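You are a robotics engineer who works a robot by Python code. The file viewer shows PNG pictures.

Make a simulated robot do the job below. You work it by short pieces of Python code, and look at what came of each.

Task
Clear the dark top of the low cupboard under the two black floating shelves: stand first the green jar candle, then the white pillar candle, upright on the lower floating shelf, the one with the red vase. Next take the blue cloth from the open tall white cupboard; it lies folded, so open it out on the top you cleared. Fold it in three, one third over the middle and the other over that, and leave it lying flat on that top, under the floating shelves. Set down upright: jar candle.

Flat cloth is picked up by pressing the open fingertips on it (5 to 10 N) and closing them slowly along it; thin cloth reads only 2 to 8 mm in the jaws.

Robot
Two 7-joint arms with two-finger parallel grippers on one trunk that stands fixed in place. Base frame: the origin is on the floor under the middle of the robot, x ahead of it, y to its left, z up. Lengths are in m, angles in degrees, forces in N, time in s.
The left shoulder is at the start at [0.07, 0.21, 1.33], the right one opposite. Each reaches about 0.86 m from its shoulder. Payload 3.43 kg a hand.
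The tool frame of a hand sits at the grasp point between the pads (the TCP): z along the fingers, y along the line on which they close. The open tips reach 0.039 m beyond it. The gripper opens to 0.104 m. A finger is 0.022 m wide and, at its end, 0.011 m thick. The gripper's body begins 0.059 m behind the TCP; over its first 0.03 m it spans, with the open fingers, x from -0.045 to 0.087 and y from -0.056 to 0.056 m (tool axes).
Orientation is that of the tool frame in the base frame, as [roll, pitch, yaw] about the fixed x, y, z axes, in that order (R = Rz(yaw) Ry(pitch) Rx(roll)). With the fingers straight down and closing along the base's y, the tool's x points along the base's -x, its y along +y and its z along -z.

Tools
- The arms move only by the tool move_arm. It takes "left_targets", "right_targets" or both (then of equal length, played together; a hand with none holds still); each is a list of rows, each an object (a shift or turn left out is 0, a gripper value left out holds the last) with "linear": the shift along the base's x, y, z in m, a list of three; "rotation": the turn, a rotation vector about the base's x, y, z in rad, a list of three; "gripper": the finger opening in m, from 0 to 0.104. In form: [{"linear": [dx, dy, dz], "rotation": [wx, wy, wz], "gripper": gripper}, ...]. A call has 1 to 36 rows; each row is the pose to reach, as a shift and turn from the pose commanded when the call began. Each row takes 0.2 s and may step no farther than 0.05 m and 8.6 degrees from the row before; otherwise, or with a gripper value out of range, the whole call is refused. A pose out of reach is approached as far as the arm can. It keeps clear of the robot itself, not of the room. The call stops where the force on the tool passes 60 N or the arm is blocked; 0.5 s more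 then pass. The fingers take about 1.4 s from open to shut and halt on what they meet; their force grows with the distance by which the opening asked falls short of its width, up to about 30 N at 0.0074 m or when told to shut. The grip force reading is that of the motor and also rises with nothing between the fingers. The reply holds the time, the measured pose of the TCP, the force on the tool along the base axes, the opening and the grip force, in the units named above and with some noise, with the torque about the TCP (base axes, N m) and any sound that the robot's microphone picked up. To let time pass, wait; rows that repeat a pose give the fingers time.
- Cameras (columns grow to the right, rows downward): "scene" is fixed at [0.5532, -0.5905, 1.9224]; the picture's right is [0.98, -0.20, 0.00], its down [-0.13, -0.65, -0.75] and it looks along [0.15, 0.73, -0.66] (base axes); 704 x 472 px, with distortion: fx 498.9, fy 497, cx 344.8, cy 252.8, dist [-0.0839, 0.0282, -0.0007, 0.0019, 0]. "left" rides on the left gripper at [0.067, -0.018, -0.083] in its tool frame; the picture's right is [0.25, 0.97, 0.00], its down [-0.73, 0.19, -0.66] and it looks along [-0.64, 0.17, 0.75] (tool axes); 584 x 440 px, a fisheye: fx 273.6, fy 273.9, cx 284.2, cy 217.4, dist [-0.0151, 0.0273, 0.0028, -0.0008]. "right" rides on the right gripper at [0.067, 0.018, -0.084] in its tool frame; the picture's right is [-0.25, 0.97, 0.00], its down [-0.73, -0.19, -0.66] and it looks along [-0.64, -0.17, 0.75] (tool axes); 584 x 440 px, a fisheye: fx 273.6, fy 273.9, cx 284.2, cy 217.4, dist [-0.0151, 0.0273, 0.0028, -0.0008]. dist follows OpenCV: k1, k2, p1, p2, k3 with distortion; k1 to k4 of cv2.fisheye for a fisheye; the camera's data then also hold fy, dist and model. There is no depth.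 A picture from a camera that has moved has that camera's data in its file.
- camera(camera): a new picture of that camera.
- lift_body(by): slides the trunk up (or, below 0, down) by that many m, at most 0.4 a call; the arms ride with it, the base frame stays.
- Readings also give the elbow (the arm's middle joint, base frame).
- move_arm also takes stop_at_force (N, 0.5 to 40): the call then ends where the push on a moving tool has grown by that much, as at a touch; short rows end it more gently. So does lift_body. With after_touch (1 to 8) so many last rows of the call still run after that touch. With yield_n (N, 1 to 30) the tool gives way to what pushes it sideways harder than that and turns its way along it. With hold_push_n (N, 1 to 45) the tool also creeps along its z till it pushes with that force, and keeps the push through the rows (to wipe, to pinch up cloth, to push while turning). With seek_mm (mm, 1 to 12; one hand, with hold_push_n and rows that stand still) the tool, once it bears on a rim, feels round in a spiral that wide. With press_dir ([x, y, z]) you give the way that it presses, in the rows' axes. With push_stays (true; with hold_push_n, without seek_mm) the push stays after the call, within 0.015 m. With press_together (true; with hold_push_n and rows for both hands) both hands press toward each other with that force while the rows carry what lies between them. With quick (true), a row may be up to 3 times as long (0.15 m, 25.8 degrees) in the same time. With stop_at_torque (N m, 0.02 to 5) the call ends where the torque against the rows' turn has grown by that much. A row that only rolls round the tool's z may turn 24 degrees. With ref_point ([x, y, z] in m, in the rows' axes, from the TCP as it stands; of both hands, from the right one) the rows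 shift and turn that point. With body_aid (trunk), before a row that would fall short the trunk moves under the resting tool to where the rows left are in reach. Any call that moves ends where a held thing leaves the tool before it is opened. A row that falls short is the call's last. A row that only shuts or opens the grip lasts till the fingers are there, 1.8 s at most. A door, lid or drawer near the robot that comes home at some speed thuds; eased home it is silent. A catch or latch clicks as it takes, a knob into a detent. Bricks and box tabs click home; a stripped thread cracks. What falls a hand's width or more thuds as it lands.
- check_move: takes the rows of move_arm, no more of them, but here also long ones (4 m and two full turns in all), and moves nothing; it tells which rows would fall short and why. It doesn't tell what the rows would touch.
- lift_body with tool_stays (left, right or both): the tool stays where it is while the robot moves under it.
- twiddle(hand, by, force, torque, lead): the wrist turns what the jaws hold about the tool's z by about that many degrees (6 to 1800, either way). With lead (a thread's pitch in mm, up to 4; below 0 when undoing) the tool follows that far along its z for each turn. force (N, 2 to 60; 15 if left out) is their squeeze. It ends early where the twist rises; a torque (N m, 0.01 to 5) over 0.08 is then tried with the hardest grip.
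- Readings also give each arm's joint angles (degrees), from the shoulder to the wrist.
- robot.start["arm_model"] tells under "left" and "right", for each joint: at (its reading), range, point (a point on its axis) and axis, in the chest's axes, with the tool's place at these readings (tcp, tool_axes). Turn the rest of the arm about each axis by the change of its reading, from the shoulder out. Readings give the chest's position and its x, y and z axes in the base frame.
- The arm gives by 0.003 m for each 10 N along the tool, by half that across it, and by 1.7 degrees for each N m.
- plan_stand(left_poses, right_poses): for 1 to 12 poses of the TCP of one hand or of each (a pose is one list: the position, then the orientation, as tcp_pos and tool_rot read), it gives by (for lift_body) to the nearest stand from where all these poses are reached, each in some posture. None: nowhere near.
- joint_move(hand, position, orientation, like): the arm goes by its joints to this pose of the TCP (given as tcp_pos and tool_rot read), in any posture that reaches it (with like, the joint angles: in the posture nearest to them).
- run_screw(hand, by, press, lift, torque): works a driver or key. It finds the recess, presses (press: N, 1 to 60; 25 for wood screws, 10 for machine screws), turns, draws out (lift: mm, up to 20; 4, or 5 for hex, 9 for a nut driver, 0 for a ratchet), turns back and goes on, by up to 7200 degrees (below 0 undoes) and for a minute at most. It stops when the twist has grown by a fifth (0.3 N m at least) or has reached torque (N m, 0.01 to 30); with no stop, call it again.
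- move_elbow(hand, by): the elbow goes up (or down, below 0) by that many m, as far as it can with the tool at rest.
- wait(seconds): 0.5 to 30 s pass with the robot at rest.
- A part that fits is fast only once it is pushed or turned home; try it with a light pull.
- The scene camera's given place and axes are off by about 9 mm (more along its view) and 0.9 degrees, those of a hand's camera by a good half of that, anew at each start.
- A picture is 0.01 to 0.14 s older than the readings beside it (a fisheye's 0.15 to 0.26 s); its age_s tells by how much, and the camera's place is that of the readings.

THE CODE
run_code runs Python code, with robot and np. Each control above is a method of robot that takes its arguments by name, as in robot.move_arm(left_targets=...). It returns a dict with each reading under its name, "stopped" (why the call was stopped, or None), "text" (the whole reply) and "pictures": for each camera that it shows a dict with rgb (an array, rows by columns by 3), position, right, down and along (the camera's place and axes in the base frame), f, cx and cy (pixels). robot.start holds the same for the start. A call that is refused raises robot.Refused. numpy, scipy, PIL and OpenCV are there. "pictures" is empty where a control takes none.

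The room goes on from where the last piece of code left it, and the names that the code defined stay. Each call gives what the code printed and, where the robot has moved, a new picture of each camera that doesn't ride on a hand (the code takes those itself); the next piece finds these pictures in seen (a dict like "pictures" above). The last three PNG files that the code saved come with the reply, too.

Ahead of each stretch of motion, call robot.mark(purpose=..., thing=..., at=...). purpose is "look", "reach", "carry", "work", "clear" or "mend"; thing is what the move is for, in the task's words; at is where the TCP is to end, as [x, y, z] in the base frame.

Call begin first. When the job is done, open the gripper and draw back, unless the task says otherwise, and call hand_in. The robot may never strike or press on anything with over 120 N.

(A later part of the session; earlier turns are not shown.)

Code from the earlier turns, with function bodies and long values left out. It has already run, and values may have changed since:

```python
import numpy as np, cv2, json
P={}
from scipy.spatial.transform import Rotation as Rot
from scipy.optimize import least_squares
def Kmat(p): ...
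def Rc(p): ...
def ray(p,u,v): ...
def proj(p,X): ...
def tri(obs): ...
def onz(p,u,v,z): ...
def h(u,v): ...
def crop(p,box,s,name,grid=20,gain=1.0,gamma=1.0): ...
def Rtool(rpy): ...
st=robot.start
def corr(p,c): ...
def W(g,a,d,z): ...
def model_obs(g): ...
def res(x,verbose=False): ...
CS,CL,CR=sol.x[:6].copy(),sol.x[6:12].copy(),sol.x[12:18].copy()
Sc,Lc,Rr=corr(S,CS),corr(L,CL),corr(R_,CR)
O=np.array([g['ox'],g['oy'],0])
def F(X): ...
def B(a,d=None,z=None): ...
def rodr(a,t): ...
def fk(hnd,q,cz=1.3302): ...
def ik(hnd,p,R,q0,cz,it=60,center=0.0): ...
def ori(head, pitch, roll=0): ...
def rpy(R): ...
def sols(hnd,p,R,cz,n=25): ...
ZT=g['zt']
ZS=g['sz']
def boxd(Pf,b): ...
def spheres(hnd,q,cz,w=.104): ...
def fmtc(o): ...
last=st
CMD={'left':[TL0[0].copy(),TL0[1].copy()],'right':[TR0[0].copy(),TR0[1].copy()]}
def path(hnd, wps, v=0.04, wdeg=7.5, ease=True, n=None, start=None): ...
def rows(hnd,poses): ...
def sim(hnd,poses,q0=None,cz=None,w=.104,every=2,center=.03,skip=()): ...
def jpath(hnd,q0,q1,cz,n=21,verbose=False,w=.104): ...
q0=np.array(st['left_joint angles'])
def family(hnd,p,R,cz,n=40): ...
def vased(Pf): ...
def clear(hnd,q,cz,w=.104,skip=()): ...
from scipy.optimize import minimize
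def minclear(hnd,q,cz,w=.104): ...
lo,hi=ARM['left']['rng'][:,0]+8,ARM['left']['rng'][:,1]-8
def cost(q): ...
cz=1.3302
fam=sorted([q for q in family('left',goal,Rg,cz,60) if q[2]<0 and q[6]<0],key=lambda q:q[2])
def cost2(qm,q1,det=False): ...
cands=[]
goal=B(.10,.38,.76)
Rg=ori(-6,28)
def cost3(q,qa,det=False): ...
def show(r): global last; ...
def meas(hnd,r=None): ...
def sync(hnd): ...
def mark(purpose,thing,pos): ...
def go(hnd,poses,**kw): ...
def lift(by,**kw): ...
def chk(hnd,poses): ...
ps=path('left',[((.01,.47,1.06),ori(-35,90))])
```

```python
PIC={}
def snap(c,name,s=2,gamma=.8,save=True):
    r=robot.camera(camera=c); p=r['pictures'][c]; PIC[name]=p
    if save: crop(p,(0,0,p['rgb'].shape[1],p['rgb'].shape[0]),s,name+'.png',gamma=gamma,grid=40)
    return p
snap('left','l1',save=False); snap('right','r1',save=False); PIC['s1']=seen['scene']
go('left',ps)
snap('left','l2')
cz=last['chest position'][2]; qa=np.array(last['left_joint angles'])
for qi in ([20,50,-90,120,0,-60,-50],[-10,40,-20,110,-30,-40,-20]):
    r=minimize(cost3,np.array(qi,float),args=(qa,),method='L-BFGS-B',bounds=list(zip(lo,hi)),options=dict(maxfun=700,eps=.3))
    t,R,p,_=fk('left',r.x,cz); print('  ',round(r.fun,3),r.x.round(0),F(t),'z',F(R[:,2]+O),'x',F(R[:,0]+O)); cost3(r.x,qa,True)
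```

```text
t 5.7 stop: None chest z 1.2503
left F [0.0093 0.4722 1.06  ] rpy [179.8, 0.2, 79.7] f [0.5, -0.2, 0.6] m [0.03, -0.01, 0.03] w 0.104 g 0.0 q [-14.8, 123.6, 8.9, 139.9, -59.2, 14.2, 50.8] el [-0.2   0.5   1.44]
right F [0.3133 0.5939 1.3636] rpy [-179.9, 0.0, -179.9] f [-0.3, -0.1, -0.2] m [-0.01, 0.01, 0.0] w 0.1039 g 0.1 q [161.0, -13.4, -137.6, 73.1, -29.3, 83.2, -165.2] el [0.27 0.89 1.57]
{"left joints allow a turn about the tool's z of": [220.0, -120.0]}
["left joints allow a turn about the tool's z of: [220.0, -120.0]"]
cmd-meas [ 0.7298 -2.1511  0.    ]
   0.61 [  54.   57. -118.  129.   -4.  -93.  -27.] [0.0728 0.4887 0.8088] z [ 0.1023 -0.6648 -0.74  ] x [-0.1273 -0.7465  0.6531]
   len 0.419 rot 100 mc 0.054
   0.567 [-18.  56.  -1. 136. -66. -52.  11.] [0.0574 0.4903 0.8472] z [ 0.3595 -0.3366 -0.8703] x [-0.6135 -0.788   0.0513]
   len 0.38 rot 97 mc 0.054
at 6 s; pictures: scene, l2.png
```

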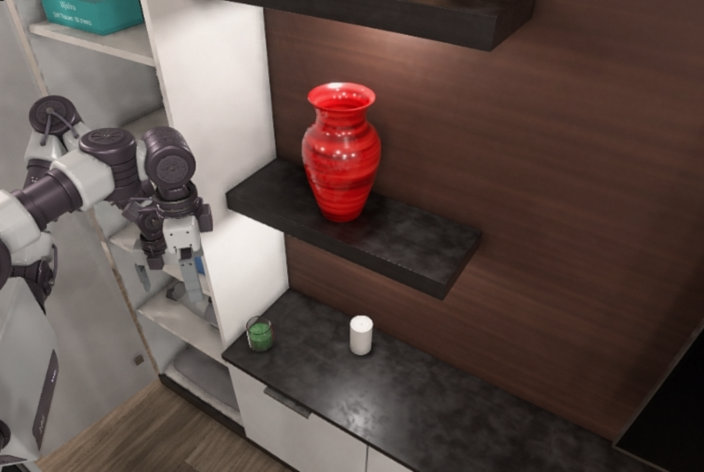

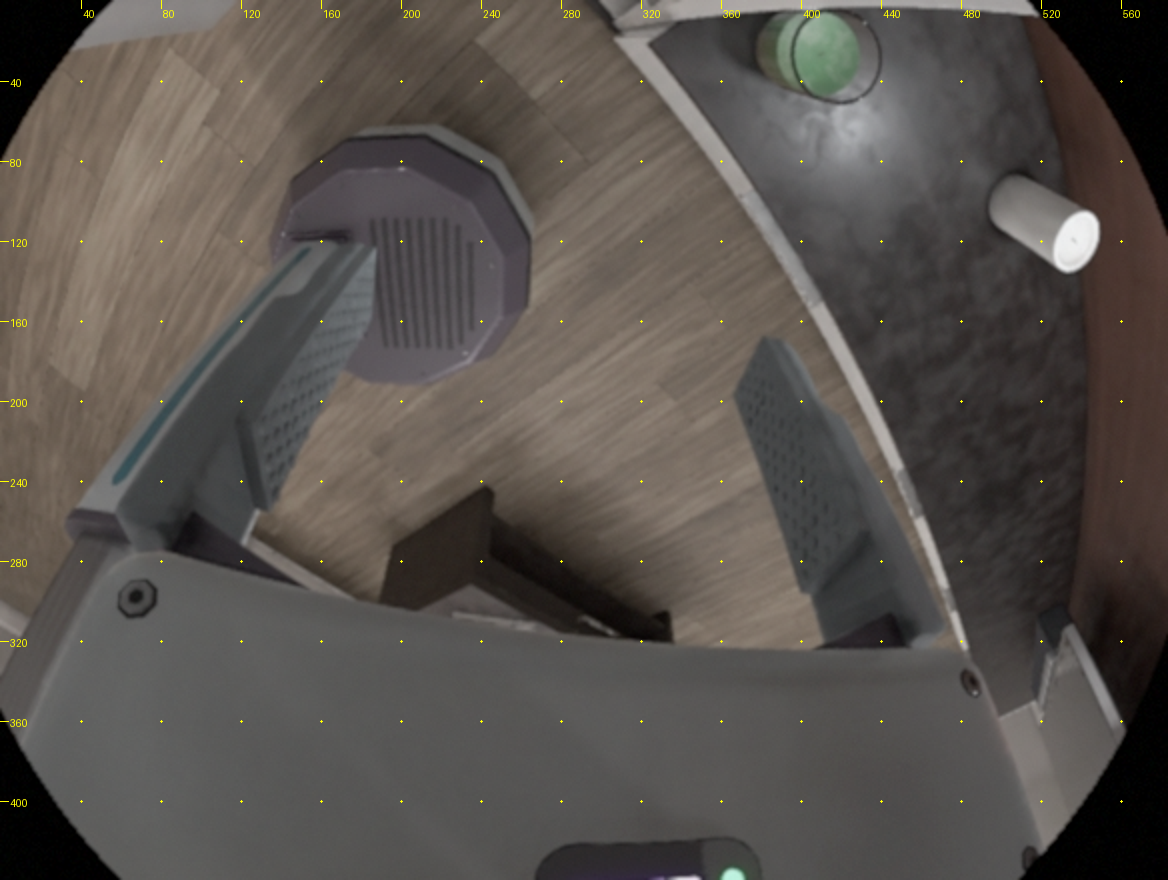

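```python
l2=corr(PIC['l2'],CL)
print('jar rim',tri([(Sc,258.5,324.8),(Rr,424,49.3),(Lc,287,116),(l2,417.5,27)]), F(tri([(Sc,258.5,324.8),(Rr,424,49.3),(Lc,287,116),(l2,417.5,27)])[0]))
X,e=tri([(Sc,361,323.3),(Lc,241,198.5),(l2,537.5,120)]); print('pillar',F(X),e)
print('corner',F(onz(l2,324,21.5,ZT)))
JAR=np.array([.083,.259,ZT+.066])
Rg=ori(-5,28)
for q1 in ([54,57,-118,129,-4,-93,-27],[-18,56,-1,136,-66,-52,11],[-10,50,-25,125,-45,-55,-15]):
    q1=np.array(q1,float); print(q1,jpath('left',qa,q1,cz)); t,R,_,_=fk('left',q1,cz); print(F(t))
    ps=path('left',[((.092,.36,.745),Rg),(JAR,Rg),(JAR+[.005,.005,.04],Rg),((.2,.34,.95),ori(10,28)),((.40,.30,1.22),ori(30,28)),((.485,.16,1.26),ori(30,28))],start=(t,R))
    sim('left',ps,q0=q1,every=3)
```

```text
jar rim (array([0.5159, 0.4711, 0.7153]), [array([-0.4,  0.2]), array([-0.4, -0.1]), array([0.5, 0.1]), array([1.1, 0.2])]) [0.0827 0.2588 0.7153]
pillar [0.3611 0.0933 0.7398] [array([-0.1,  0.2]), array([-0.2,  0. ]), array([ 0.3, -0.4])]
corner [0.0033 0.3694 0.6227]
[  54.   57. -118.  129.   -4.  -93.  -27.] (np.float64(0.06), np.float64(0.001), (np.float64(0.054), 'hand/side'), np.float64(0.297))
[0.0765 0.4864 0.8106]
0 [0.081 0.468 0.801] [  52.   56. -115.  125.   -5.  -93.  -28.] e0 el [-0.13  0.44  1.1 ] upper:63(c3) fore:84(c3) wrist:183(side) hand:125(side) fing:106(side)
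3 [0.092 0.365 0.748] [  51.   45. -115.   95.  -11.  -92.  -25.] e0 el [-0.07  0.45  1.07] upper:52(side) fore:72(side) wrist:123(side) hand:80(side) fing:24(side)
6 [0.084 0.263 0.691] [  51.   38. -121.   65.   -7.  -69.  -24.] e0 el [-0.03  0.46  1.05] upper:62(side) fore:43(side) wrist:52(side) hand:29(side) fing:11(side)
9 [0.108 0.284 0.793] [  62.   49. -119.   93.  -11.  -80.  -31.] e0 el [-0.07  0.43  1.12] upper:33(side) fore:45(side) wrist:76(side) hand:50(side) fing:34(side)
12 [0.161 0.327 0.888] [ 58.  55. -97. 112. -19. -91. -45.] e0 el [-0.11  0.43  1.13] upper:37(c3) fore:57(side) wrist:133(side) hand:104(side) fing:86(side)
15 [0.222 0.339 0.986] [ 44.  52. -64. 121. -10. -95. -81.] e0 el [-0.11  0.45  1.09] upper:68(c3) fore:73(side) wrist:179(side) hand:133(shelf) fing:142(side)
18 [0.284 0.332 1.084] [  41.   38.  -39.  120.   -1.  -98. -117.] e0 el [-0.04  0.47  1.05] upper:62(side) fore:80(side) wrist:166(shelf) hand:123(shelf) fing:73(shelf)
21 [0.353 0.316 1.177] [  51.   21.  -26.  109.   -4.  -99. -137.] e0 el [0.06 0.48 1.06] upper:81(side) fore:106(side) wrist:157(shelf) hand:122(vase) fing:35(shelf)
24 [0.432 0.268 1.24 ] [  64.   12.  -20.   85.  -13.  -88. -140.] e0 el [0.14 0.48 1.13] upper:119(side) fore:148(side) wrist:123(vase) hand:84(vase) fing:50(shelf)
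27 [0.479 0.172 1.259] [  83.   11.  -28.   45.  -17.  -64. -135.] e0 el [0.16 0.47 1.23] upper:130(side) fore:70(vase) wrist:57(vase) hand:35(vase) fing:23(vase)
28 [0.485 0.16  1.26 ] [  86.   10.  -31.   36.  -18.  -58. -134.] e0 el [0.17 0.47 1.25] upper:138(side) fore:62(vase) wrist:51(vase) hand:33(vase) fing:21(vase)
[-18.  56.  -1. 136. -66. -52.  11.] (np.float64(0.033), np.float64(0.0), (np.float64(0.054), 'fore/side'), np.float64(0.234))
[0.0545 0.4923 0.8452]
0 [0.06  0.491 0.842] [-11.  58. -10. 136. -68. -57.  15.] e0 el [-0.26  0.56  1.05] upper:177(c3) fore:112(side) wrist:154(side) hand:113(side) fing:152(side)
3 [0.08  0.463 0.815] [  79.   33. -141.  127.  -82.  -68.   93.] e0 el [0.04 0.42 1.17] upper:28(side) fore:42(side) wrist:161(side) hand:104(side) fing:123(side)
6 [0.09  0.409 0.777] [  73.   24. -145.  105.  -82.  -63.   81.] e12 el [0.08 0.45 1.13] upper:66(side) fore:87(side) wrist:135(side) hand:78(side) fing:54(side)
9 [0.091 0.335 0.73 ] [  63.   22. -142.   77.  -73.  -67.   55.] e0 el [0.07 0.47 1.08] upper:85(side) fore:104(side) wrist:100(side) hand:61(side) fing:18(side)
12 [0.086 0.263 0.719] [  64.   30. -141.   69.  -40.  -64.   18.] e0 el [0.03 0.45 1.09] upper:56(side) fore:67(side) wrist:55(side) hand:32(side) fing:14(side)
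15 [0.123 0.298 0.823] [  69.   43. -118.   95.  -61.  -81.   14.] e0 el [-0.03  0.42  1.14] upper:23(side) fore:34(side) wrist:92(side) hand:64(side) fing:47(side)
18 [0.18  0.336 0.918] [ 36.  47. -51. 113. -65. -96. -32.] e0 el [-0.1   0.47  1.05] upper:86(side) fore:81(side) wrist:150(side) hand:122(side) fing:105(side)
21 [0.241 0.338 1.017] [ 30.  35. -24. 120. -49. -97. -79.] e0 el [-0.06  0.5   1.  ] upper:101(side) fore:104(side) wrist:178(shelf) hand:128(shelf) fing:129(shelf)
24 [0.305 0.328 1.115] [  39.   19.  -12.  116.  -42. -101. -109.] e0 el [0.04 0.51 1.01] upper:106(side) fore:130(side) wrist:161(shelf) hand:126(shelf) fing:53(shelf)
27 [0.379 0.308 1.203] [  55.   11.   -9.  102.  -40.  -98. -121.] e0 el [0.12 0.5  1.07] upper:124(side) fore:154(side) wrist:158(shelf) hand:111(vase) fing:31(shelf)
30 [0.45  0.236 1.249] [  74.   15.  -25.   70.  -38.  -79. -115.] e0 el [0.13 0.46 1.18] upper:103(side) fore:98(vase) wrist:98(vase) hand:64(vase) fing:44(vase)
33 [0.485 0.16  1.26 ] [  90.   12.  -40.   33.  -27.  -54. -120.] e0 el [0.16 0.47 1.27] upper:134(side) fore:52(vase) wrist:51(vase) hand:33(vase) fing:21(vase)
[-10.  50. -25. 125. -45. -55. -15.] (np.float64(0.062), np.float64(0.0), (np.float64(0.044), 'fore/c3'), np.float64(0.35))
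[0.1056 0.5486 0.7662]
0 [0.105 0.541 0.766] [ -8.  50. -27. 125. -45. -59. -16.] e0 el [-0.24  0.58  1.01] upper:206(lside) fore:146(side) wrist:197(side) hand:144(side) fing:189(low)
3 [0.102 0.488 0.763] [ 13.  55. -62. 120. -15. -78. -34.] e0 el [-0.2   0.52  1.03] upper:156(c3) fore:152(side) wrist:185(side) hand:123(side) fing:140(low)
6 [0.097 0.418 0.754] [  43.   51. -101.  108.  -15.  -88.  -23.] e0 el [-0.11  0.46  1.07] upper:76(side) fore:97(side) wrist:153(side) hand:96(side) fing:68(side)
9 [0.089 0.33  0.733] [  53.   43. -117.   87.  -19.  -85.  -17.] e0 el [-0.05  0.45  1.07] upper:49(side) fore:66(side) wrist:96(side) hand:57(side) fing:17(side)
12 [0.087 0.263 0.721] [  56.   41. -122.   73.  -14.  -72.  -19.] e0 el [-0.04  0.45  1.08] upper:47(side) fore:45(side) wrist:55(side) hand:33(side) fing:14(side)
15 [0.124 0.299 0.825] [  64.   51. -115.  100.  -22.  -84.  -26.] e0 el [-0.08  0.42  1.13] upper:32(side) fore:44(side) wrist:93(side) hand:65(side) fing:47(side)
18 [0.181 0.336 0.919] [ 50.  55. -79. 116. -26. -93. -51.] e0 el [-0.11  0.44  1.11] upper:53(c3) fore:66(side) wrist:151(side) hand:123(side) fing:105(side)
21 [0.242 0.338 1.018] [ 38.  46. -48. 121. -13. -96. -92.] e0 el [-0.09  0.46  1.06] upper:77(side) fore:82(side) wrist:178(shelf) hand:128(shelf) fing:128(shelf)
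24 [0.305 0.328 1.116] [  42.   30.  -29.  117.  -10.  -99. -122.] e0 el [0.   0.48 1.03] upper:71(side) fore:92(side) wrist:161(shelf) hand:126(shelf) fing:53(shelf)
27 [0.379 0.308 1.204] [  54.   15.  -19.  103.  -14.  -97. -137.] e0 el [0.1  0.49 1.07] upper:104(side) fore:132(side) wrist:158(shelf) hand:111(vase) fing:31(shelf)
30 [0.45  0.235 1.249] [  71.   13.  -22.   73.  -21.  -81. -133.] e0 el [0.14 0.47 1.16] upper:116(side) fore:113(vase) wrist:98(vase) hand:64(vase) fing:44(vase)
33 [0.485 0.16  1.26 ] [  87.   11.  -33.   36.  -20.  -57. -131.] e0 el [0.17 0.47 1.26] upper:136(side) fore:59(vase) wrist:51(vase) hand:33(vase) fing:21(vase)
at 6 s; pictures: none, as the robot has not moved
```

```python
q1,e=ik('left',B(.085,.43,.775),ori(-3,42),[48,55,-110,115,-4,-85,-30],cz)
print(q1.round(1),e,jpath('left',qa,q1,cz,n=11,verbose=True))
if jpath('left',qa,q1,cz)[2][0]>.04:
    r=robot.joint_move(hand='left',position=[float(x) for x in B(.085,.43,.775)],orientation=[float(x) for x in rpy(ori(-3,42))],like=[float(x) for x in q1]); show(r)
    CMD['left']=[B(.085,.43,.775),ori(-3,42)]
    snap('left','l3')
```

```text
0.0 [0.009 0.475 1.062] [0.31 0.37 1.06] [-15. 124.   9. 140. -59.  14.  51.] upper:124(c4) fore:77(side) wrist:87(side) hand:67(side) fing:106(side)
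0.1 [0.015 0.443 1.036] [0.34 0.39 1.04] [-10. 117.  -1. 137. -54.   3.  41.] upper:137(c4) fore:54(side) wrist:70(side) hand:47(side) fing:83(side)
0.2 [0.018 0.415 1.008] [0.36 0.41 1.01] [ -4. 110. -12. 135. -49.  -7.  32.] upper:153(c3) fore:45(side) wrist:53(side) hand:35(side) fing:64(side)
0.3 [0.02  0.391 0.976] [0.38 0.42 0.98] [  1. 103. -22. 132. -44. -18.  23.] upper:131(c3) fore:36(c3) wrist:43(side) hand:29(side) fing:51(side)
0.4 [0.022 0.375 0.941] [0.39 0.43 0.94] [  6.  96. -32. 129. -38. -29.  13.] upper:115(c3) fore:33(c3) wrist:39(side) hand:24(side) fing:45(side)
0.5 [0.026 0.369 0.903] [0.4  0.43 0.9 ] [ 12.  89. -43. 127. -33. -39.   4.] upper:98(c3) fore:55(side) wrist:43(side) hand:20(side) fing:33(side)
0.6 [0.033 0.371 0.865] [0.4  0.43 0.86] [ 17.  82. -53. 124. -28. -50.  -6.] upper:85(c3) fore:58(side) wrist:53(side) hand:15(side) fing:30(side)
0.7 [0.044 0.381 0.83 ] [0.4  0.41 0.83] [ 22.  75. -63. 121. -23. -61. -15.] upper:80(c3) fore:66(side) wrist:71(side) hand:21(side) fing:35(side)
0.8 [0.057 0.396 0.803] [0.4  0.39 0.8 ] [ 27.  68. -74. 119. -17. -72. -25.] upper:83(c3) fore:83(side) wrist:97(side) hand:40(side) fing:45(side)
0.9 [0.071 0.413 0.784] [0.4  0.37 0.78] [ 33.  61. -84. 116. -12. -82. -34.] upper:91(c3) fore:107(side) wrist:128(side) hand:68(side) fing:57(side)
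1.0 [0.085 0.43  0.775] [0.4  0.35 0.78] [ 38.  54. -94. 114.  -7. -93. -43.] upper:97(side) fore:115(side) wrist:159(side) hand:105(side) fing:70(side)
[ 38.1  54.  -94.2 113.6  -6.9 -93.  -43.5] 1.9394856603405004e-05 (np.float64(0.085), np.float64(0.0), (np.float64(0.015), 'hand/side'), np.float64(0.362))
at 6 s; pictures: none, as the robot has not moved
```

```python
q1=np.array([54,57,-118,129,-4,-88,-27.])
j=jpath('left',qa,q1,cz,n=11,verbose=True); print(j)
t,R,_,_=fk('left',q1,cz)
if j[2][0]>.04:
    r=robot.joint_move(hand='left',position=[float(x) for x in t],orientation=[float(x) for x in rpy(R)],like=[float(x) for x in q1]); show(r)
    CMD['left']=[t,R]
    snap('left','l3')
```

```text
0.0 [0.009 0.475 1.062] [0.31 0.37 1.06] [-15. 124.   9. 140. -59.  14.  51.] upper:124(c4) fore:77(side) wrist:87(side) hand:67(side) fing:106(side)
0.1 [0.007 0.454 1.033] [0.32 0.39 1.03] [ -8. 117.  -4. 139. -54.   4.  43.] upper:138(c4) fore:59(side) wrist:78(side) hand:60(side) fing:86(side)
0.2 [0.009 0.44  1.002] [0.34 0.4  1.  ] [ -1. 110. -16. 138. -48.  -6.  35.] upper:157(c4) fore:58(side) wrist:72(side) hand:58(side) fing:74(side)
0.3 [0.014 0.432 0.969] [0.34 0.4  0.97] [  6. 104. -29. 137. -43. -16.  27.] upper:139(c3) fore:54(c3) wrist:73(side) hand:57(side) fing:71(side)
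0.4 [0.024 0.43  0.934] [0.35 0.39 0.93] [ 13.  97. -42. 136. -37. -27.  20.] upper:121(c3) fore:60(c3) wrist:80(side) hand:58(side) fing:77(side)
0.5 [0.037 0.436 0.9  ] [0.36 0.38 0.9 ] [ 20.  90. -55. 134. -32. -37.  12.] upper:101(c3) fore:81(side) wrist:93(side) hand:60(side) fing:94(side)
0.6 [0.052 0.448 0.868] [0.36 0.36 0.87] [ 26.  84. -67. 133. -26. -47.   4.] upper:83(c3) fore:90(side) wrist:111(side) hand:69(side) fing:118(side)
0.7 [0.067 0.464 0.841] [0.36 0.34 0.84] [ 33.  77. -80. 132. -21. -57.  -4.] upper:72(c3) fore:92(c3) wrist:135(side) hand:86(side) fing:132(side)
0.8 [0.079 0.481 0.82 ] [0.36 0.32 0.82] [ 40.  70. -93. 131. -15. -68. -11.] upper:64(c3) fore:87(c3) wrist:160(side) hand:104(side) fing:142(side)
0.9 [0.086 0.494 0.807] [0.35 0.3  0.81] [  47.   64. -105.  130.  -10.  -78.  -19.] upper:60(c3) fore:83(c3) wrist:183(side) hand:122(side) fing:146(side)
1.0 [0.086 0.498 0.802] [0.35 0.3  0.8 ] [  54.   57. -118.  129.   -4.  -88.  -27.] upper:57(c3) fore:78(c3) wrist:199(side) hand:138(side) fing:139(side)
(np.float64(0.059), np.float64(0.0), (np.float64(0.054), 'fore/c3'), np.float64(0.305))
t 9.6 stop: None chest z 1.2493
left F [0.087  0.4978 0.8028] rpy [165.2, -36.5, 54.2] f [-0.2, -0.7, -0.1] m [0.0, -0.01, 0.01] w 0.104 g 0.1 q [51.8, 57.6, -114.4, 129.8, -7.5, -88.9, -25.7] el [-0.13  0.45  1.11]
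right F [0.3144 0.5947 1.3624] rpy [-179.9, 0.0, -179.9] f [0.0, -0.8, 0.0] m [0.0, -0.01, -0.02] w 0.1039 g 0.2 q [161.1, -13.4, -137.7, 72.8, -29.4, 83.5, -165.4] el [0.27 0.89 1.56]
at 10 s; pictures: scene, l3.png
```

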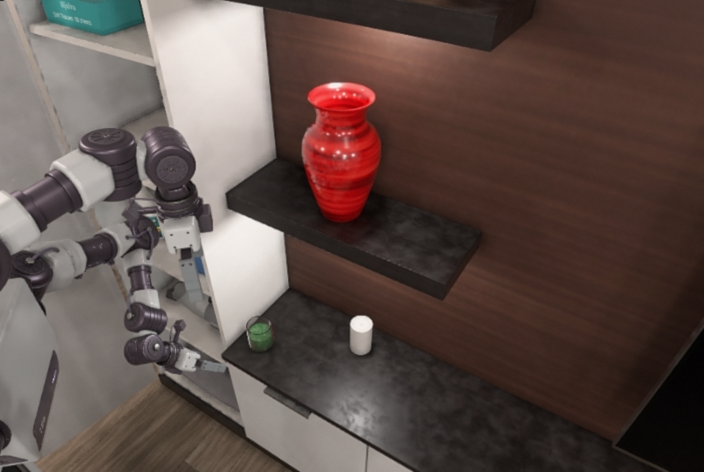

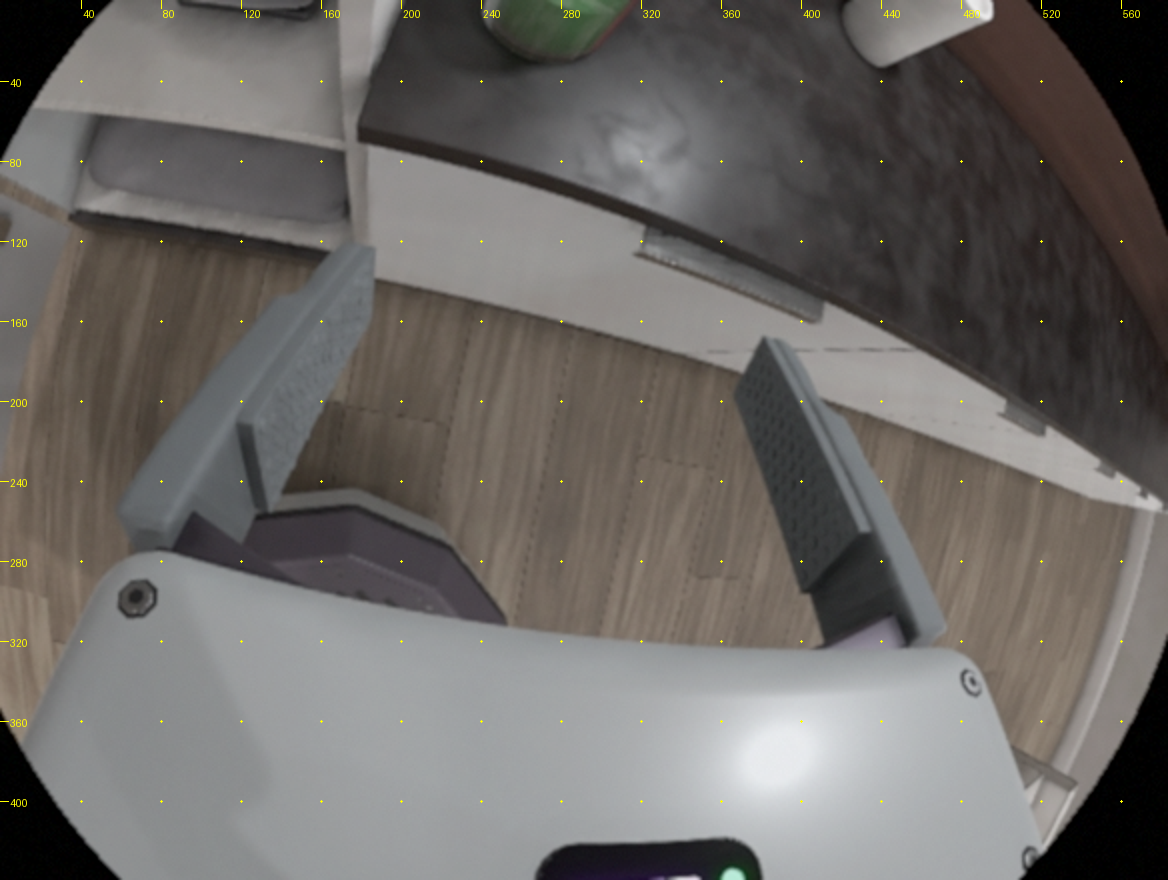

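```python
l3=corr(PIC['l3'],CL)
X,e=tri([(Sc,221,354.7),(Rr,400.5,6.0),(l2,324,21.5),(l3,178.5,62.5)]); print(F(X),e)
print('jar base front',F(onz(l3,273,29.5,ZT)))
ps=path('left',[((.091,.352,.738),Rg)]); sim('left',ps); chk('left',ps)
go('left',ps); snap('left','l4');
```

```text
[0.0041 0.369  0.6237] [array([-0.4,  0.3]), array([0. , 0.4]), array([0.6, 0.2]), array([-1. , -0.6])]
jar base front [0.0956 0.2916 0.6227]
0 [0.087 0.481 0.795] [  50.   57. -112.  126.   -9.  -89.  -26.] e0 el [-0.13  0.45  1.1 ] upper:65(c3) fore:88(c3) wrist:189(side) hand:129(side) fing:121(side)
2 [0.089 0.419 0.767] [  51.   52. -112.  111.  -14.  -90.  -23.] e0 el [-0.1   0.45  1.09] upper:61(side) fore:85(side) wrist:151(side) hand:97(side) fing:60(side)
4 [0.091 0.363 0.743] [  51.   45. -114.   95.  -17.  -90.  -20.] e0 el [-0.07  0.45  1.07] upper:51(side) fore:72(side) wrist:119(side) hand:75(side) fing:23(side)
5 [0.091 0.352 0.738] [  51.   44. -115.   91.  -17.  -90.  -20.] e0 el [-0.06  0.45  1.07] upper:52(side) fore:71(side) wrist:113(side) hand:72(side) fing:21(side)
every row is in reach
t 11.3 stop: None chest z 1.2493
left F [0.0898 0.3533 0.7395] rpy [179.8, -62.0, 50.0] f [1.3, 0.5, 0.9] m [-0.03, -0.02, -0.03] w 0.104 g 0.1 q [51.9, 44.5, -116.7, 93.0, -10.2, -90.8, -24.8] el [-0.06  0.45  1.07]
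right F [0.3142 0.5948 1.3624] rpy [-179.9, 0.0, -179.9] f [0.5, -0.1, -0.7] m [0.01, 0.01, 0.0] w 0.1039 g 0.0 q [161.2, -13.4, -137.6, 73.0, -29.4, 83.5, -165.4] el [0.27 0.89 1.57]
{"left joints allow a turn about the tool's z of": [210.0, -280.0]}
["left joints allow a turn about the tool's z of: [210.0, -280.0]"]
cmd-meas [ 1.1867 -1.2608 -1.5   ]
at 11 s; pictures: scene, l4.png
```

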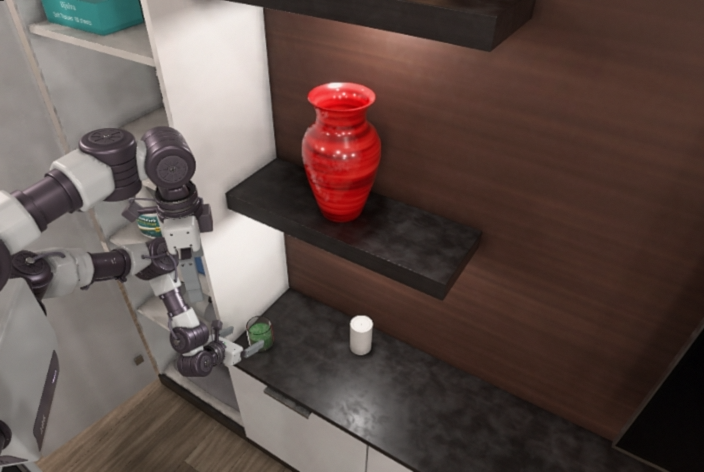

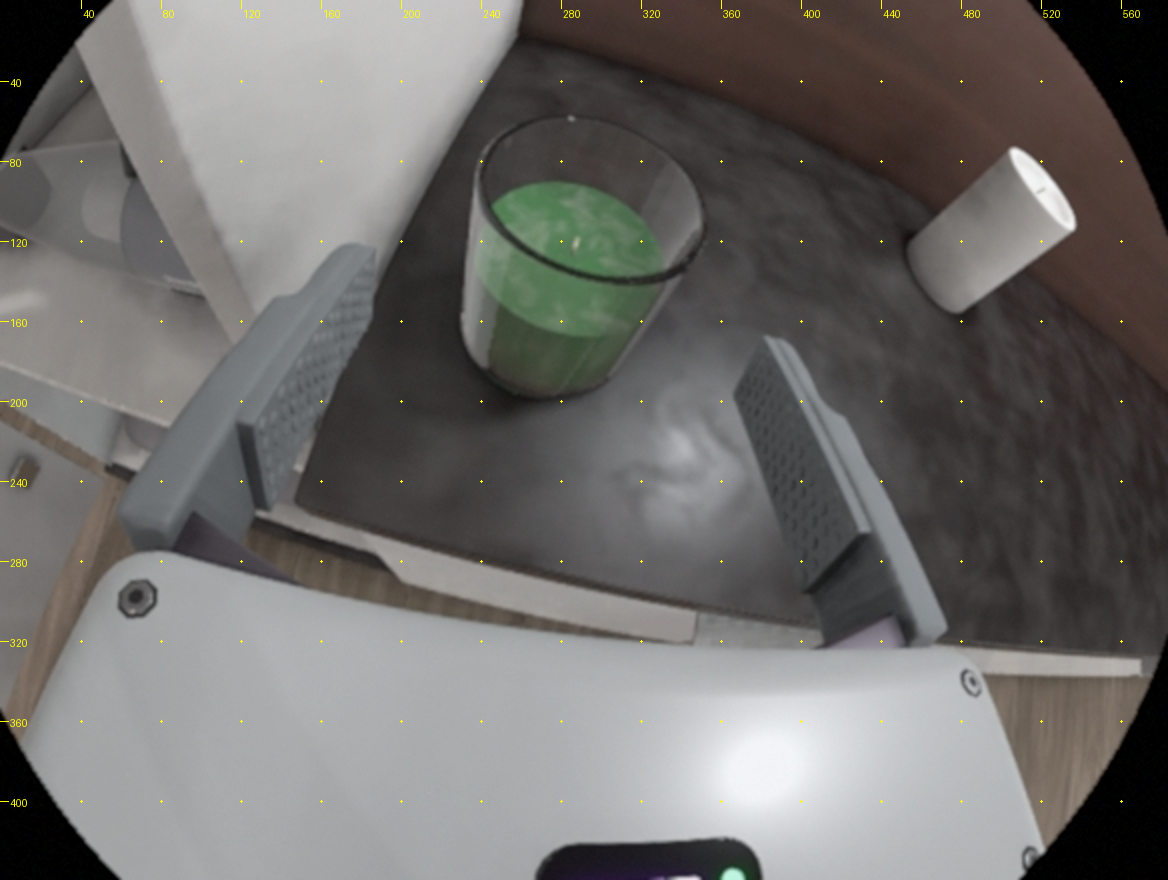

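```python
l4=corr(PIC['l4'],CL)
rim=[(237,88),(252,66),(285,57.5),(325,70),(352,104),(340,133),(312,140.5),(270,131),(246,112)]
for z in (.71,.715,.72):
    Pp=np.array([F(onz(l4,u,v,z)) for u,v in rim])[:,:2]
    s=least_squares(lambda c:np.linalg.norm(Pp-c[:2],axis=1)-c[2],[.08,.26,.04]); print(z,s.x,s.fun.std())
print('corner',F(onz(l4,147,248.5,ZT)),F(onz(l4,258.5,18,ZT)))
X,e=tri([(Sc,361,323.3),(Lc,241,198.5),(l2,537.5,120),(l4,519,95.5)]); print('pillar',F(X),e)
t,R=meas('left')
for y in(-.052,.052):
    print([proj(l4,t+R@[x,y,.039])[0].round(1) for x in(.011,-.011)])
```

```text
0.71 [0.0853 0.2469 0.0422] 0.000483067654513203
0.715 [0.0849 0.2526 0.0406] 0.00046468278953674713
0.72 [0.0845 0.2583 0.039 ] 0.00044629792456316584
corner [0.0033 0.3632 0.6227] [ 0.0021 -0.0054  0.6227]
pillar [0.3611 0.094  0.7409] [array([-0.3,  0.1]), array([-0.4,  0.1]), array([0.4, 0. ]), array([-0.8, -0.1])]
[array([187.1, 129.9]), array([184.4, 166.7])]
[array([379.3, 174.2]), array([363.3, 204.4])]
at 11 s; pictures: none, as the robot has not moved
```

```python
JAR=np.array([.0845,.258,ZT+.064])
mark('reach','green jar candle',JAR)
ps=path('left',[(JAR,Rg)],v=.03); ps.append((ps[-1][0],Rg,.071))
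go('left',ps); snap('left','l5');
```

```text
t 13.5 stop: None chest z 1.2483
left F [0.0853 0.2572 0.6859] rpy [-180.0, -61.9, 49.9] f [1.5, -0.1, 0.6] m [0.04, 0.06, -0.01] w 0.0798 g 26.1 q [51.3, 38.1, -121.0, 64.5, -7.2, -67.9, -23.7] el [-0.03  0.46  1.05]
right F [0.3143 0.5946 1.3623] rpy [-179.9, 0.0, -179.9] f [-0.4, 1.5, -0.4] m [-0.01, -0.01, -0.01] w 0.1039 g 0.1 q [161.2, -13.4, -137.6, 73.0, -29.4, 83.5, -165.4] el [0.27 0.89 1.57]
{"left joints allow a turn about the tool's z of": [190.0, -360.0]}
["left joints allow a turn about the tool's z of: [190.0, -360.0]"]
cmd-meas [-0.7877  0.7514  0.7737]
at 14 s; pictures: scene, l5.png
```

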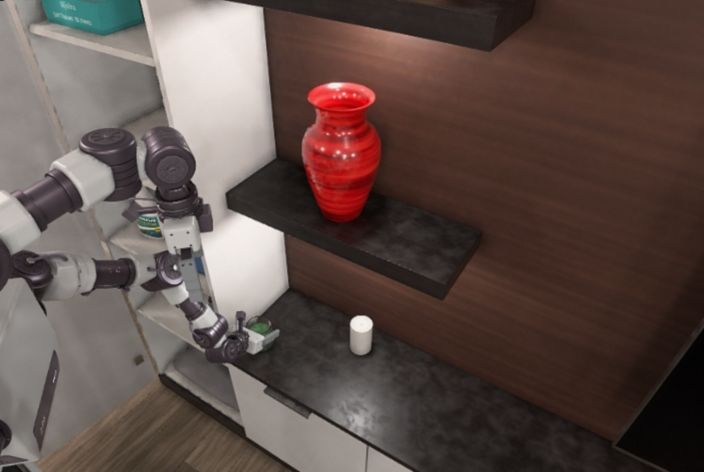

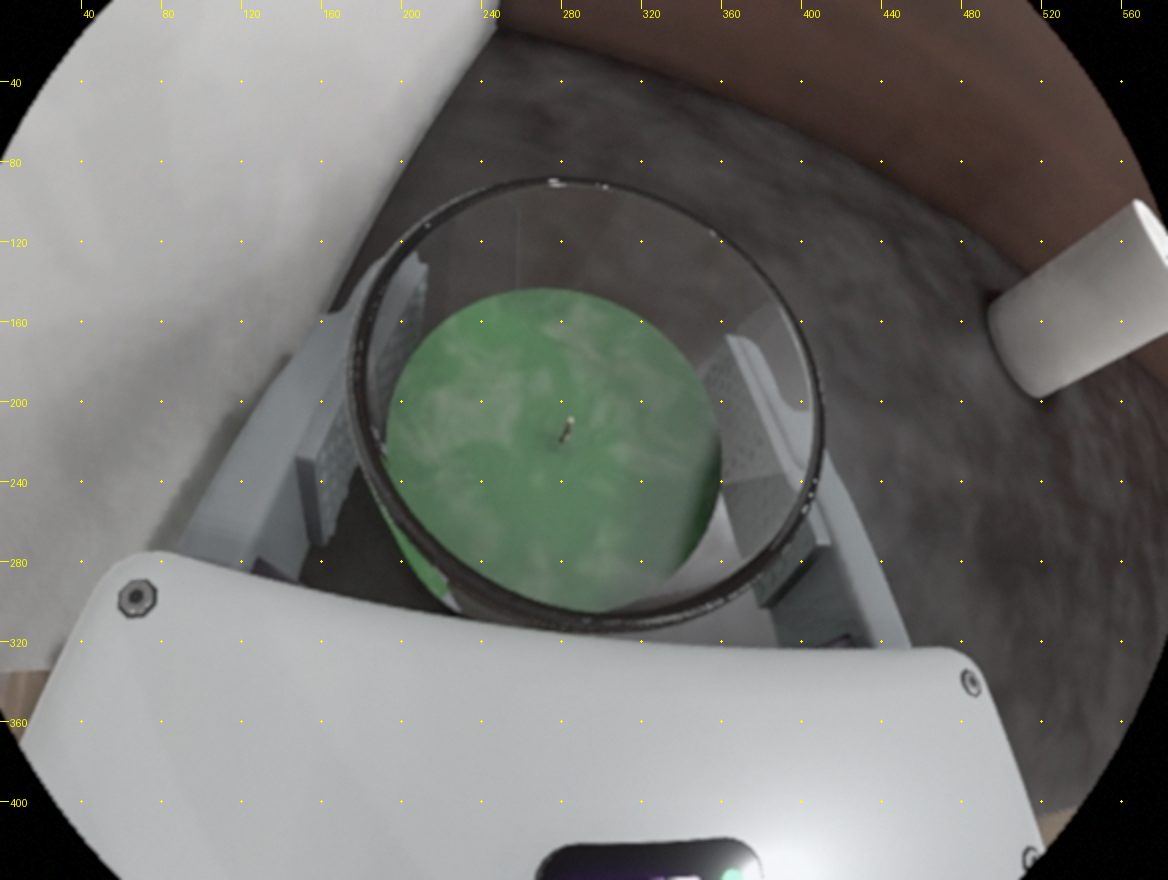

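```python
def armarm(ql,qr,cz):
    a=np.concatenate(list(spheres('left',ql,cz).values())); b=np.concatenate(list(spheres('right',qr,cz).values()))
    return (np.linalg.norm(a[:,None,:3]-b[None,:,:3],axis=2)-a[:,None,3]-b[None,:,3]).min()
def sim(hnd,poses,q0=None,cz=None,w=None,every=2,center=.03,skip=()):
    q=np.array(q0 if q0 is not None else last[hnd+'_joint angles']); cz=cz or last['chest position'][2]; w=last[hnd+'_width'] if w is None else w
    oth=np.array(last[('right' if hnd=='left' else 'left')+'_joint angles'])
    for i,(p,R,gr) in enumerate(poses):
        q,e=ik(hnd,p,R,q,cz,center=center)
        if gr is not None: w=gr
        if every and (i%every==0 or i==len(poses)-1): print(i,F(p).round(3),q.round(0),f'e{e*1000:.0f}','el',F(fk(hnd,q,cz)[2][3]).round(2),fmtc(clear(hnd,q,cz,w,skip)),'arms:%.0f'%(1000*(armarm(q,oth,cz) if hnd=='left' else armarm(oth,q,cz))))
    return q
JP=np.array([.492,.15,ZS+.063]); Rp=ori(30,28)
ps=path('left',[(JAR+[.006,.004,.045],Rg),((.22,.305,.93),ori(12,28)),((.40,.30,1.17),ori(27,28)),((.445,.255,1.255),Rp),(JP+[-.006,.012,.03],Rp)],v=.045)
print(len(ps)); sim('left',ps); chk('left',ps+[(B(JP),Rp,None)])
```

```text
20
0 [0.087 0.26  0.71 ] [  53.   41. -120.   70.   -8.  -71.  -26.] e0 el [-0.04  0.45  1.07] upper:52(side) fore:39(side) wrist:54(side) hand:33(side) fing:27(side) arms:282
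2 [0.113 0.274 0.79 ] [  63.   49. -120.   90.  -10.  -78.  -32.] e0 el [-0.07  0.43  1.12] upper:31(side) fore:42(side) wrist:76(side) hand:55(side) fing:50(side) arms:282
4 [0.162 0.293 0.857] [  66.   52. -109.  102.  -18.  -83.  -38.] e0 el [-0.08  0.42  1.14] upper:28(c3) fore:41(side) wrist:118(side) hand:99(side) fing:95(side) arms:282
6 [0.215 0.305 0.923] [ 57.  53. -84. 109. -27. -85. -52.] e0 el [-0.09  0.43  1.12] upper:37(c3) fore:48(side) wrist:160(side) hand:124(shelf) fing:144(side) arms:248
8 [0.266 0.305 0.992] [ 44.  45. -50. 110. -34. -87. -73.] e0 el [-0.07  0.45  1.07] upper:58(side) fore:62(side) wrist:152(shelf) hand:96(shelf) fing:133(shelf) arms:194
10 [0.32  0.304 1.059] [ 44.  32. -31. 107. -39. -90. -90.] e0 el [-0.01  0.47  1.04] upper:64(side) fore:82(side) wrist:136(shelf) hand:91(shelf) fing:74(shelf) arms:133
12 [0.372 0.302 1.127] [  50.   21.  -22.  101.  -42.  -92. -103.] e0 el [0.07 0.48 1.06] upper:82(side) fore:108(side) wrist:132(shelf) hand:96(shelf) fing:27(shelf) arms:91
14 [0.415 0.294 1.2  ] [  61.   14.  -17.   91.  -44.  -92. -110.] e0 el [0.12 0.48 1.1 ] upper:111(side) fore:140(side) wrist:144(shelf) hand:106(vase) fing:22(shelf) arms:62
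16 [0.45  0.247 1.256] [  75.   15.  -23.   72.  -43.  -81. -111.] e0 el [0.14 0.46 1.18] upper:107(side) fore:102(vase) wrist:107(vase) hand:73(vase) fing:61(vase) arms:86
18 [0.481 0.176 1.26 ] [  88.   14.  -39.   42.  -31.  -59. -116.] e0 el [0.15 0.46 1.26] upper:121(side) fore:58(vase) wrist:61(vase) hand:38(vase) fing:38(vase) arms:94
19 [0.486 0.162 1.26 ] [  91.   12.  -42.   33.  -28.  -53. -118.] e0 el [0.16 0.47 1.28] upper:135(side) fore:52(vase) wrist:53(vase) hand:35(vase) fing:35(vase) arms:74
every row is in reach
at 14 s; pictures: scene
```

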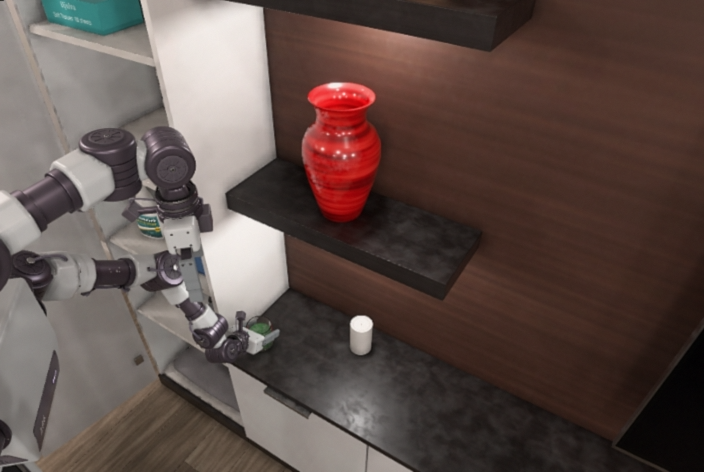

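```python
ps=path('left',[(JAR+[.008,.005,.045],Rg),((.235,.32,.93),ori(12,28)),((.40,.315,1.17),ori(27,28)),((.44,.268,1.262),Rp),(JP+[-.003,.006,.025],Rp)],v=.045)
mark('carry','green jar candle',JP)
go('left',ps); snap('left','l6');
```

```text
t 15.9 stop: stopped in row 10 (left hand): the held thing left the tool; the commanded pose is now the measured one chest z 1.2498
left F [0.2657 0.3211 0.9763] rpy [179.8, -61.6, 30.2] f [-0.4, 0.1, 0.5] m [-0.05, 0.0, -0.07] w 0.0709 g 0.0 q [45.1, 45.4, -57.4, 112.4, -26.0, -90.5, -73.6] el [-0.07  0.45  1.07]
right F [0.3125 0.5941 1.3626] rpy [-179.8, 0.0, -179.9] f [0.6, 0.8, 0.2] m [0.0, -0.02, 0.01] w 0.1039 g 0.1 q [161.2, -13.5, -137.4, 73.1, -29.5, 83.3, -165.2] el [0.27 0.89 1.56]
{"left joints allow a turn about the tool's z of": [130.0, -310.0], 'stopped in row 10 (left hand)': 'the held thing left the tool; the commanded pose is now the measured one'}
["left joints allow a turn about the tool's z of: [130.0, -310.0]", 'stopped in row 10 (left hand): the held thing left the tool; the commanded pose is now the measured one']
cmd-meas [0. 0. 0.]
at 16 s; pictures: scene, l6.png
```

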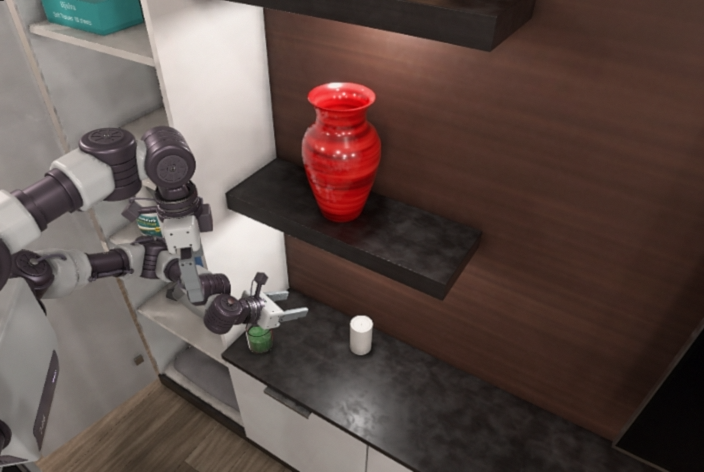

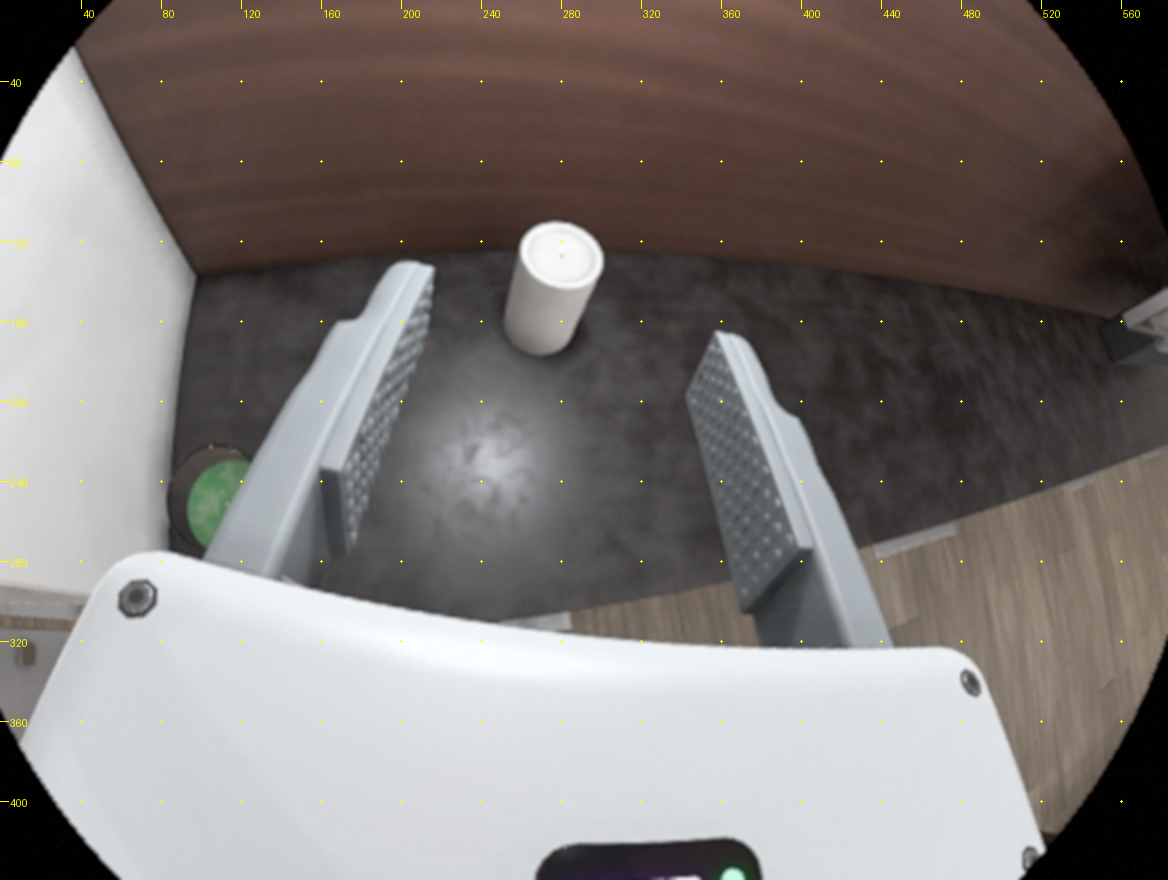

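```python
print(last['text'])
s6=seen['scene']; PIC['s6']=s6
a=np.concatenate([P['scene']['rgb'][300:370,230:290],s6['rgb'][300:370,230:290]],1)
crop(a,(0,0,120,70),10,'a.png',gamma=.7,grid=10)
crop(PIC['l4'],(210,40,370,210),6,'b.png',gamma=.7)
crop(PIC['l5'],(100,70,480,330),3,'c.png',gamma=.7)
l6=corr(PIC['l6'],CL)
th=np.linspace(0,2*np.pi,12,endpoint=False)
print(proj(l6,[B(.0845+.04*np.cos(t),.258+.04*np.sin(t),.717) for t in th]).round(1))
```

```text
clock: 15.9
left_tcp_pos: [0.6007, 0.2973, 0.9763]
left_tool_rot: [179.8, -61.6, 30.2]
left_ft_force: [-0.4, 0.1, 0.5]
left_moment: [-0.05, 0.0, -0.07]
left_width: 0.0709
left_gripper_force: 0.0
left_joint angles: [45.1, 45.4, -57.4, 112.4, -26.0, -90.5, -73.6]
left_elbow: [0.2699, 0.4467, 1.072]
right_tcp_pos: [0.4401, 0.0717, 1.3626]
right_tool_rot: [-179.8, 0.0, -179.9]
right_ft_force: [0.6, 0.8, 0.2]
right_moment: [0.0, -0.02, 0.01]
right_width: 0.1039
right_gripper_force: 0.1
right_joint angles: [161.2, -13.5, -137.4, 73.1, -29.5, 83.3, -165.2]
right_elbow: [0.2039, -0.1062, 1.5637]
left joints allow a turn about the tool's z of: [130.0, -310.0]
trunk travel left (down, up): [-0.745, 0.195]
chest position: [0.0048, 0.0032, 1.2498]
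chest axes: [[1.0, 0.0, -0.0031], [0.0, 1.0, -0.0028], [0.0031, 0.0028, 1.0]]
stopped in row 10 (left hand): the held thing left the tool; the commanded pose is now the measured one
[[133.  240.3]
 [129.2 254.9]
 [119.4 266.1]
 [106.3 270.4]
 [ 93.6 266.9]
 [ 84.9 256.6]
 [ 82.4 242.7]
 [ 86.6 228.8]
 [ 96.1 218.5]
 [108.5 214.2]
 [120.8 217. ]
 [129.8 226.4]]
at 16 s; pictures: a.png, b.png, c.png
```

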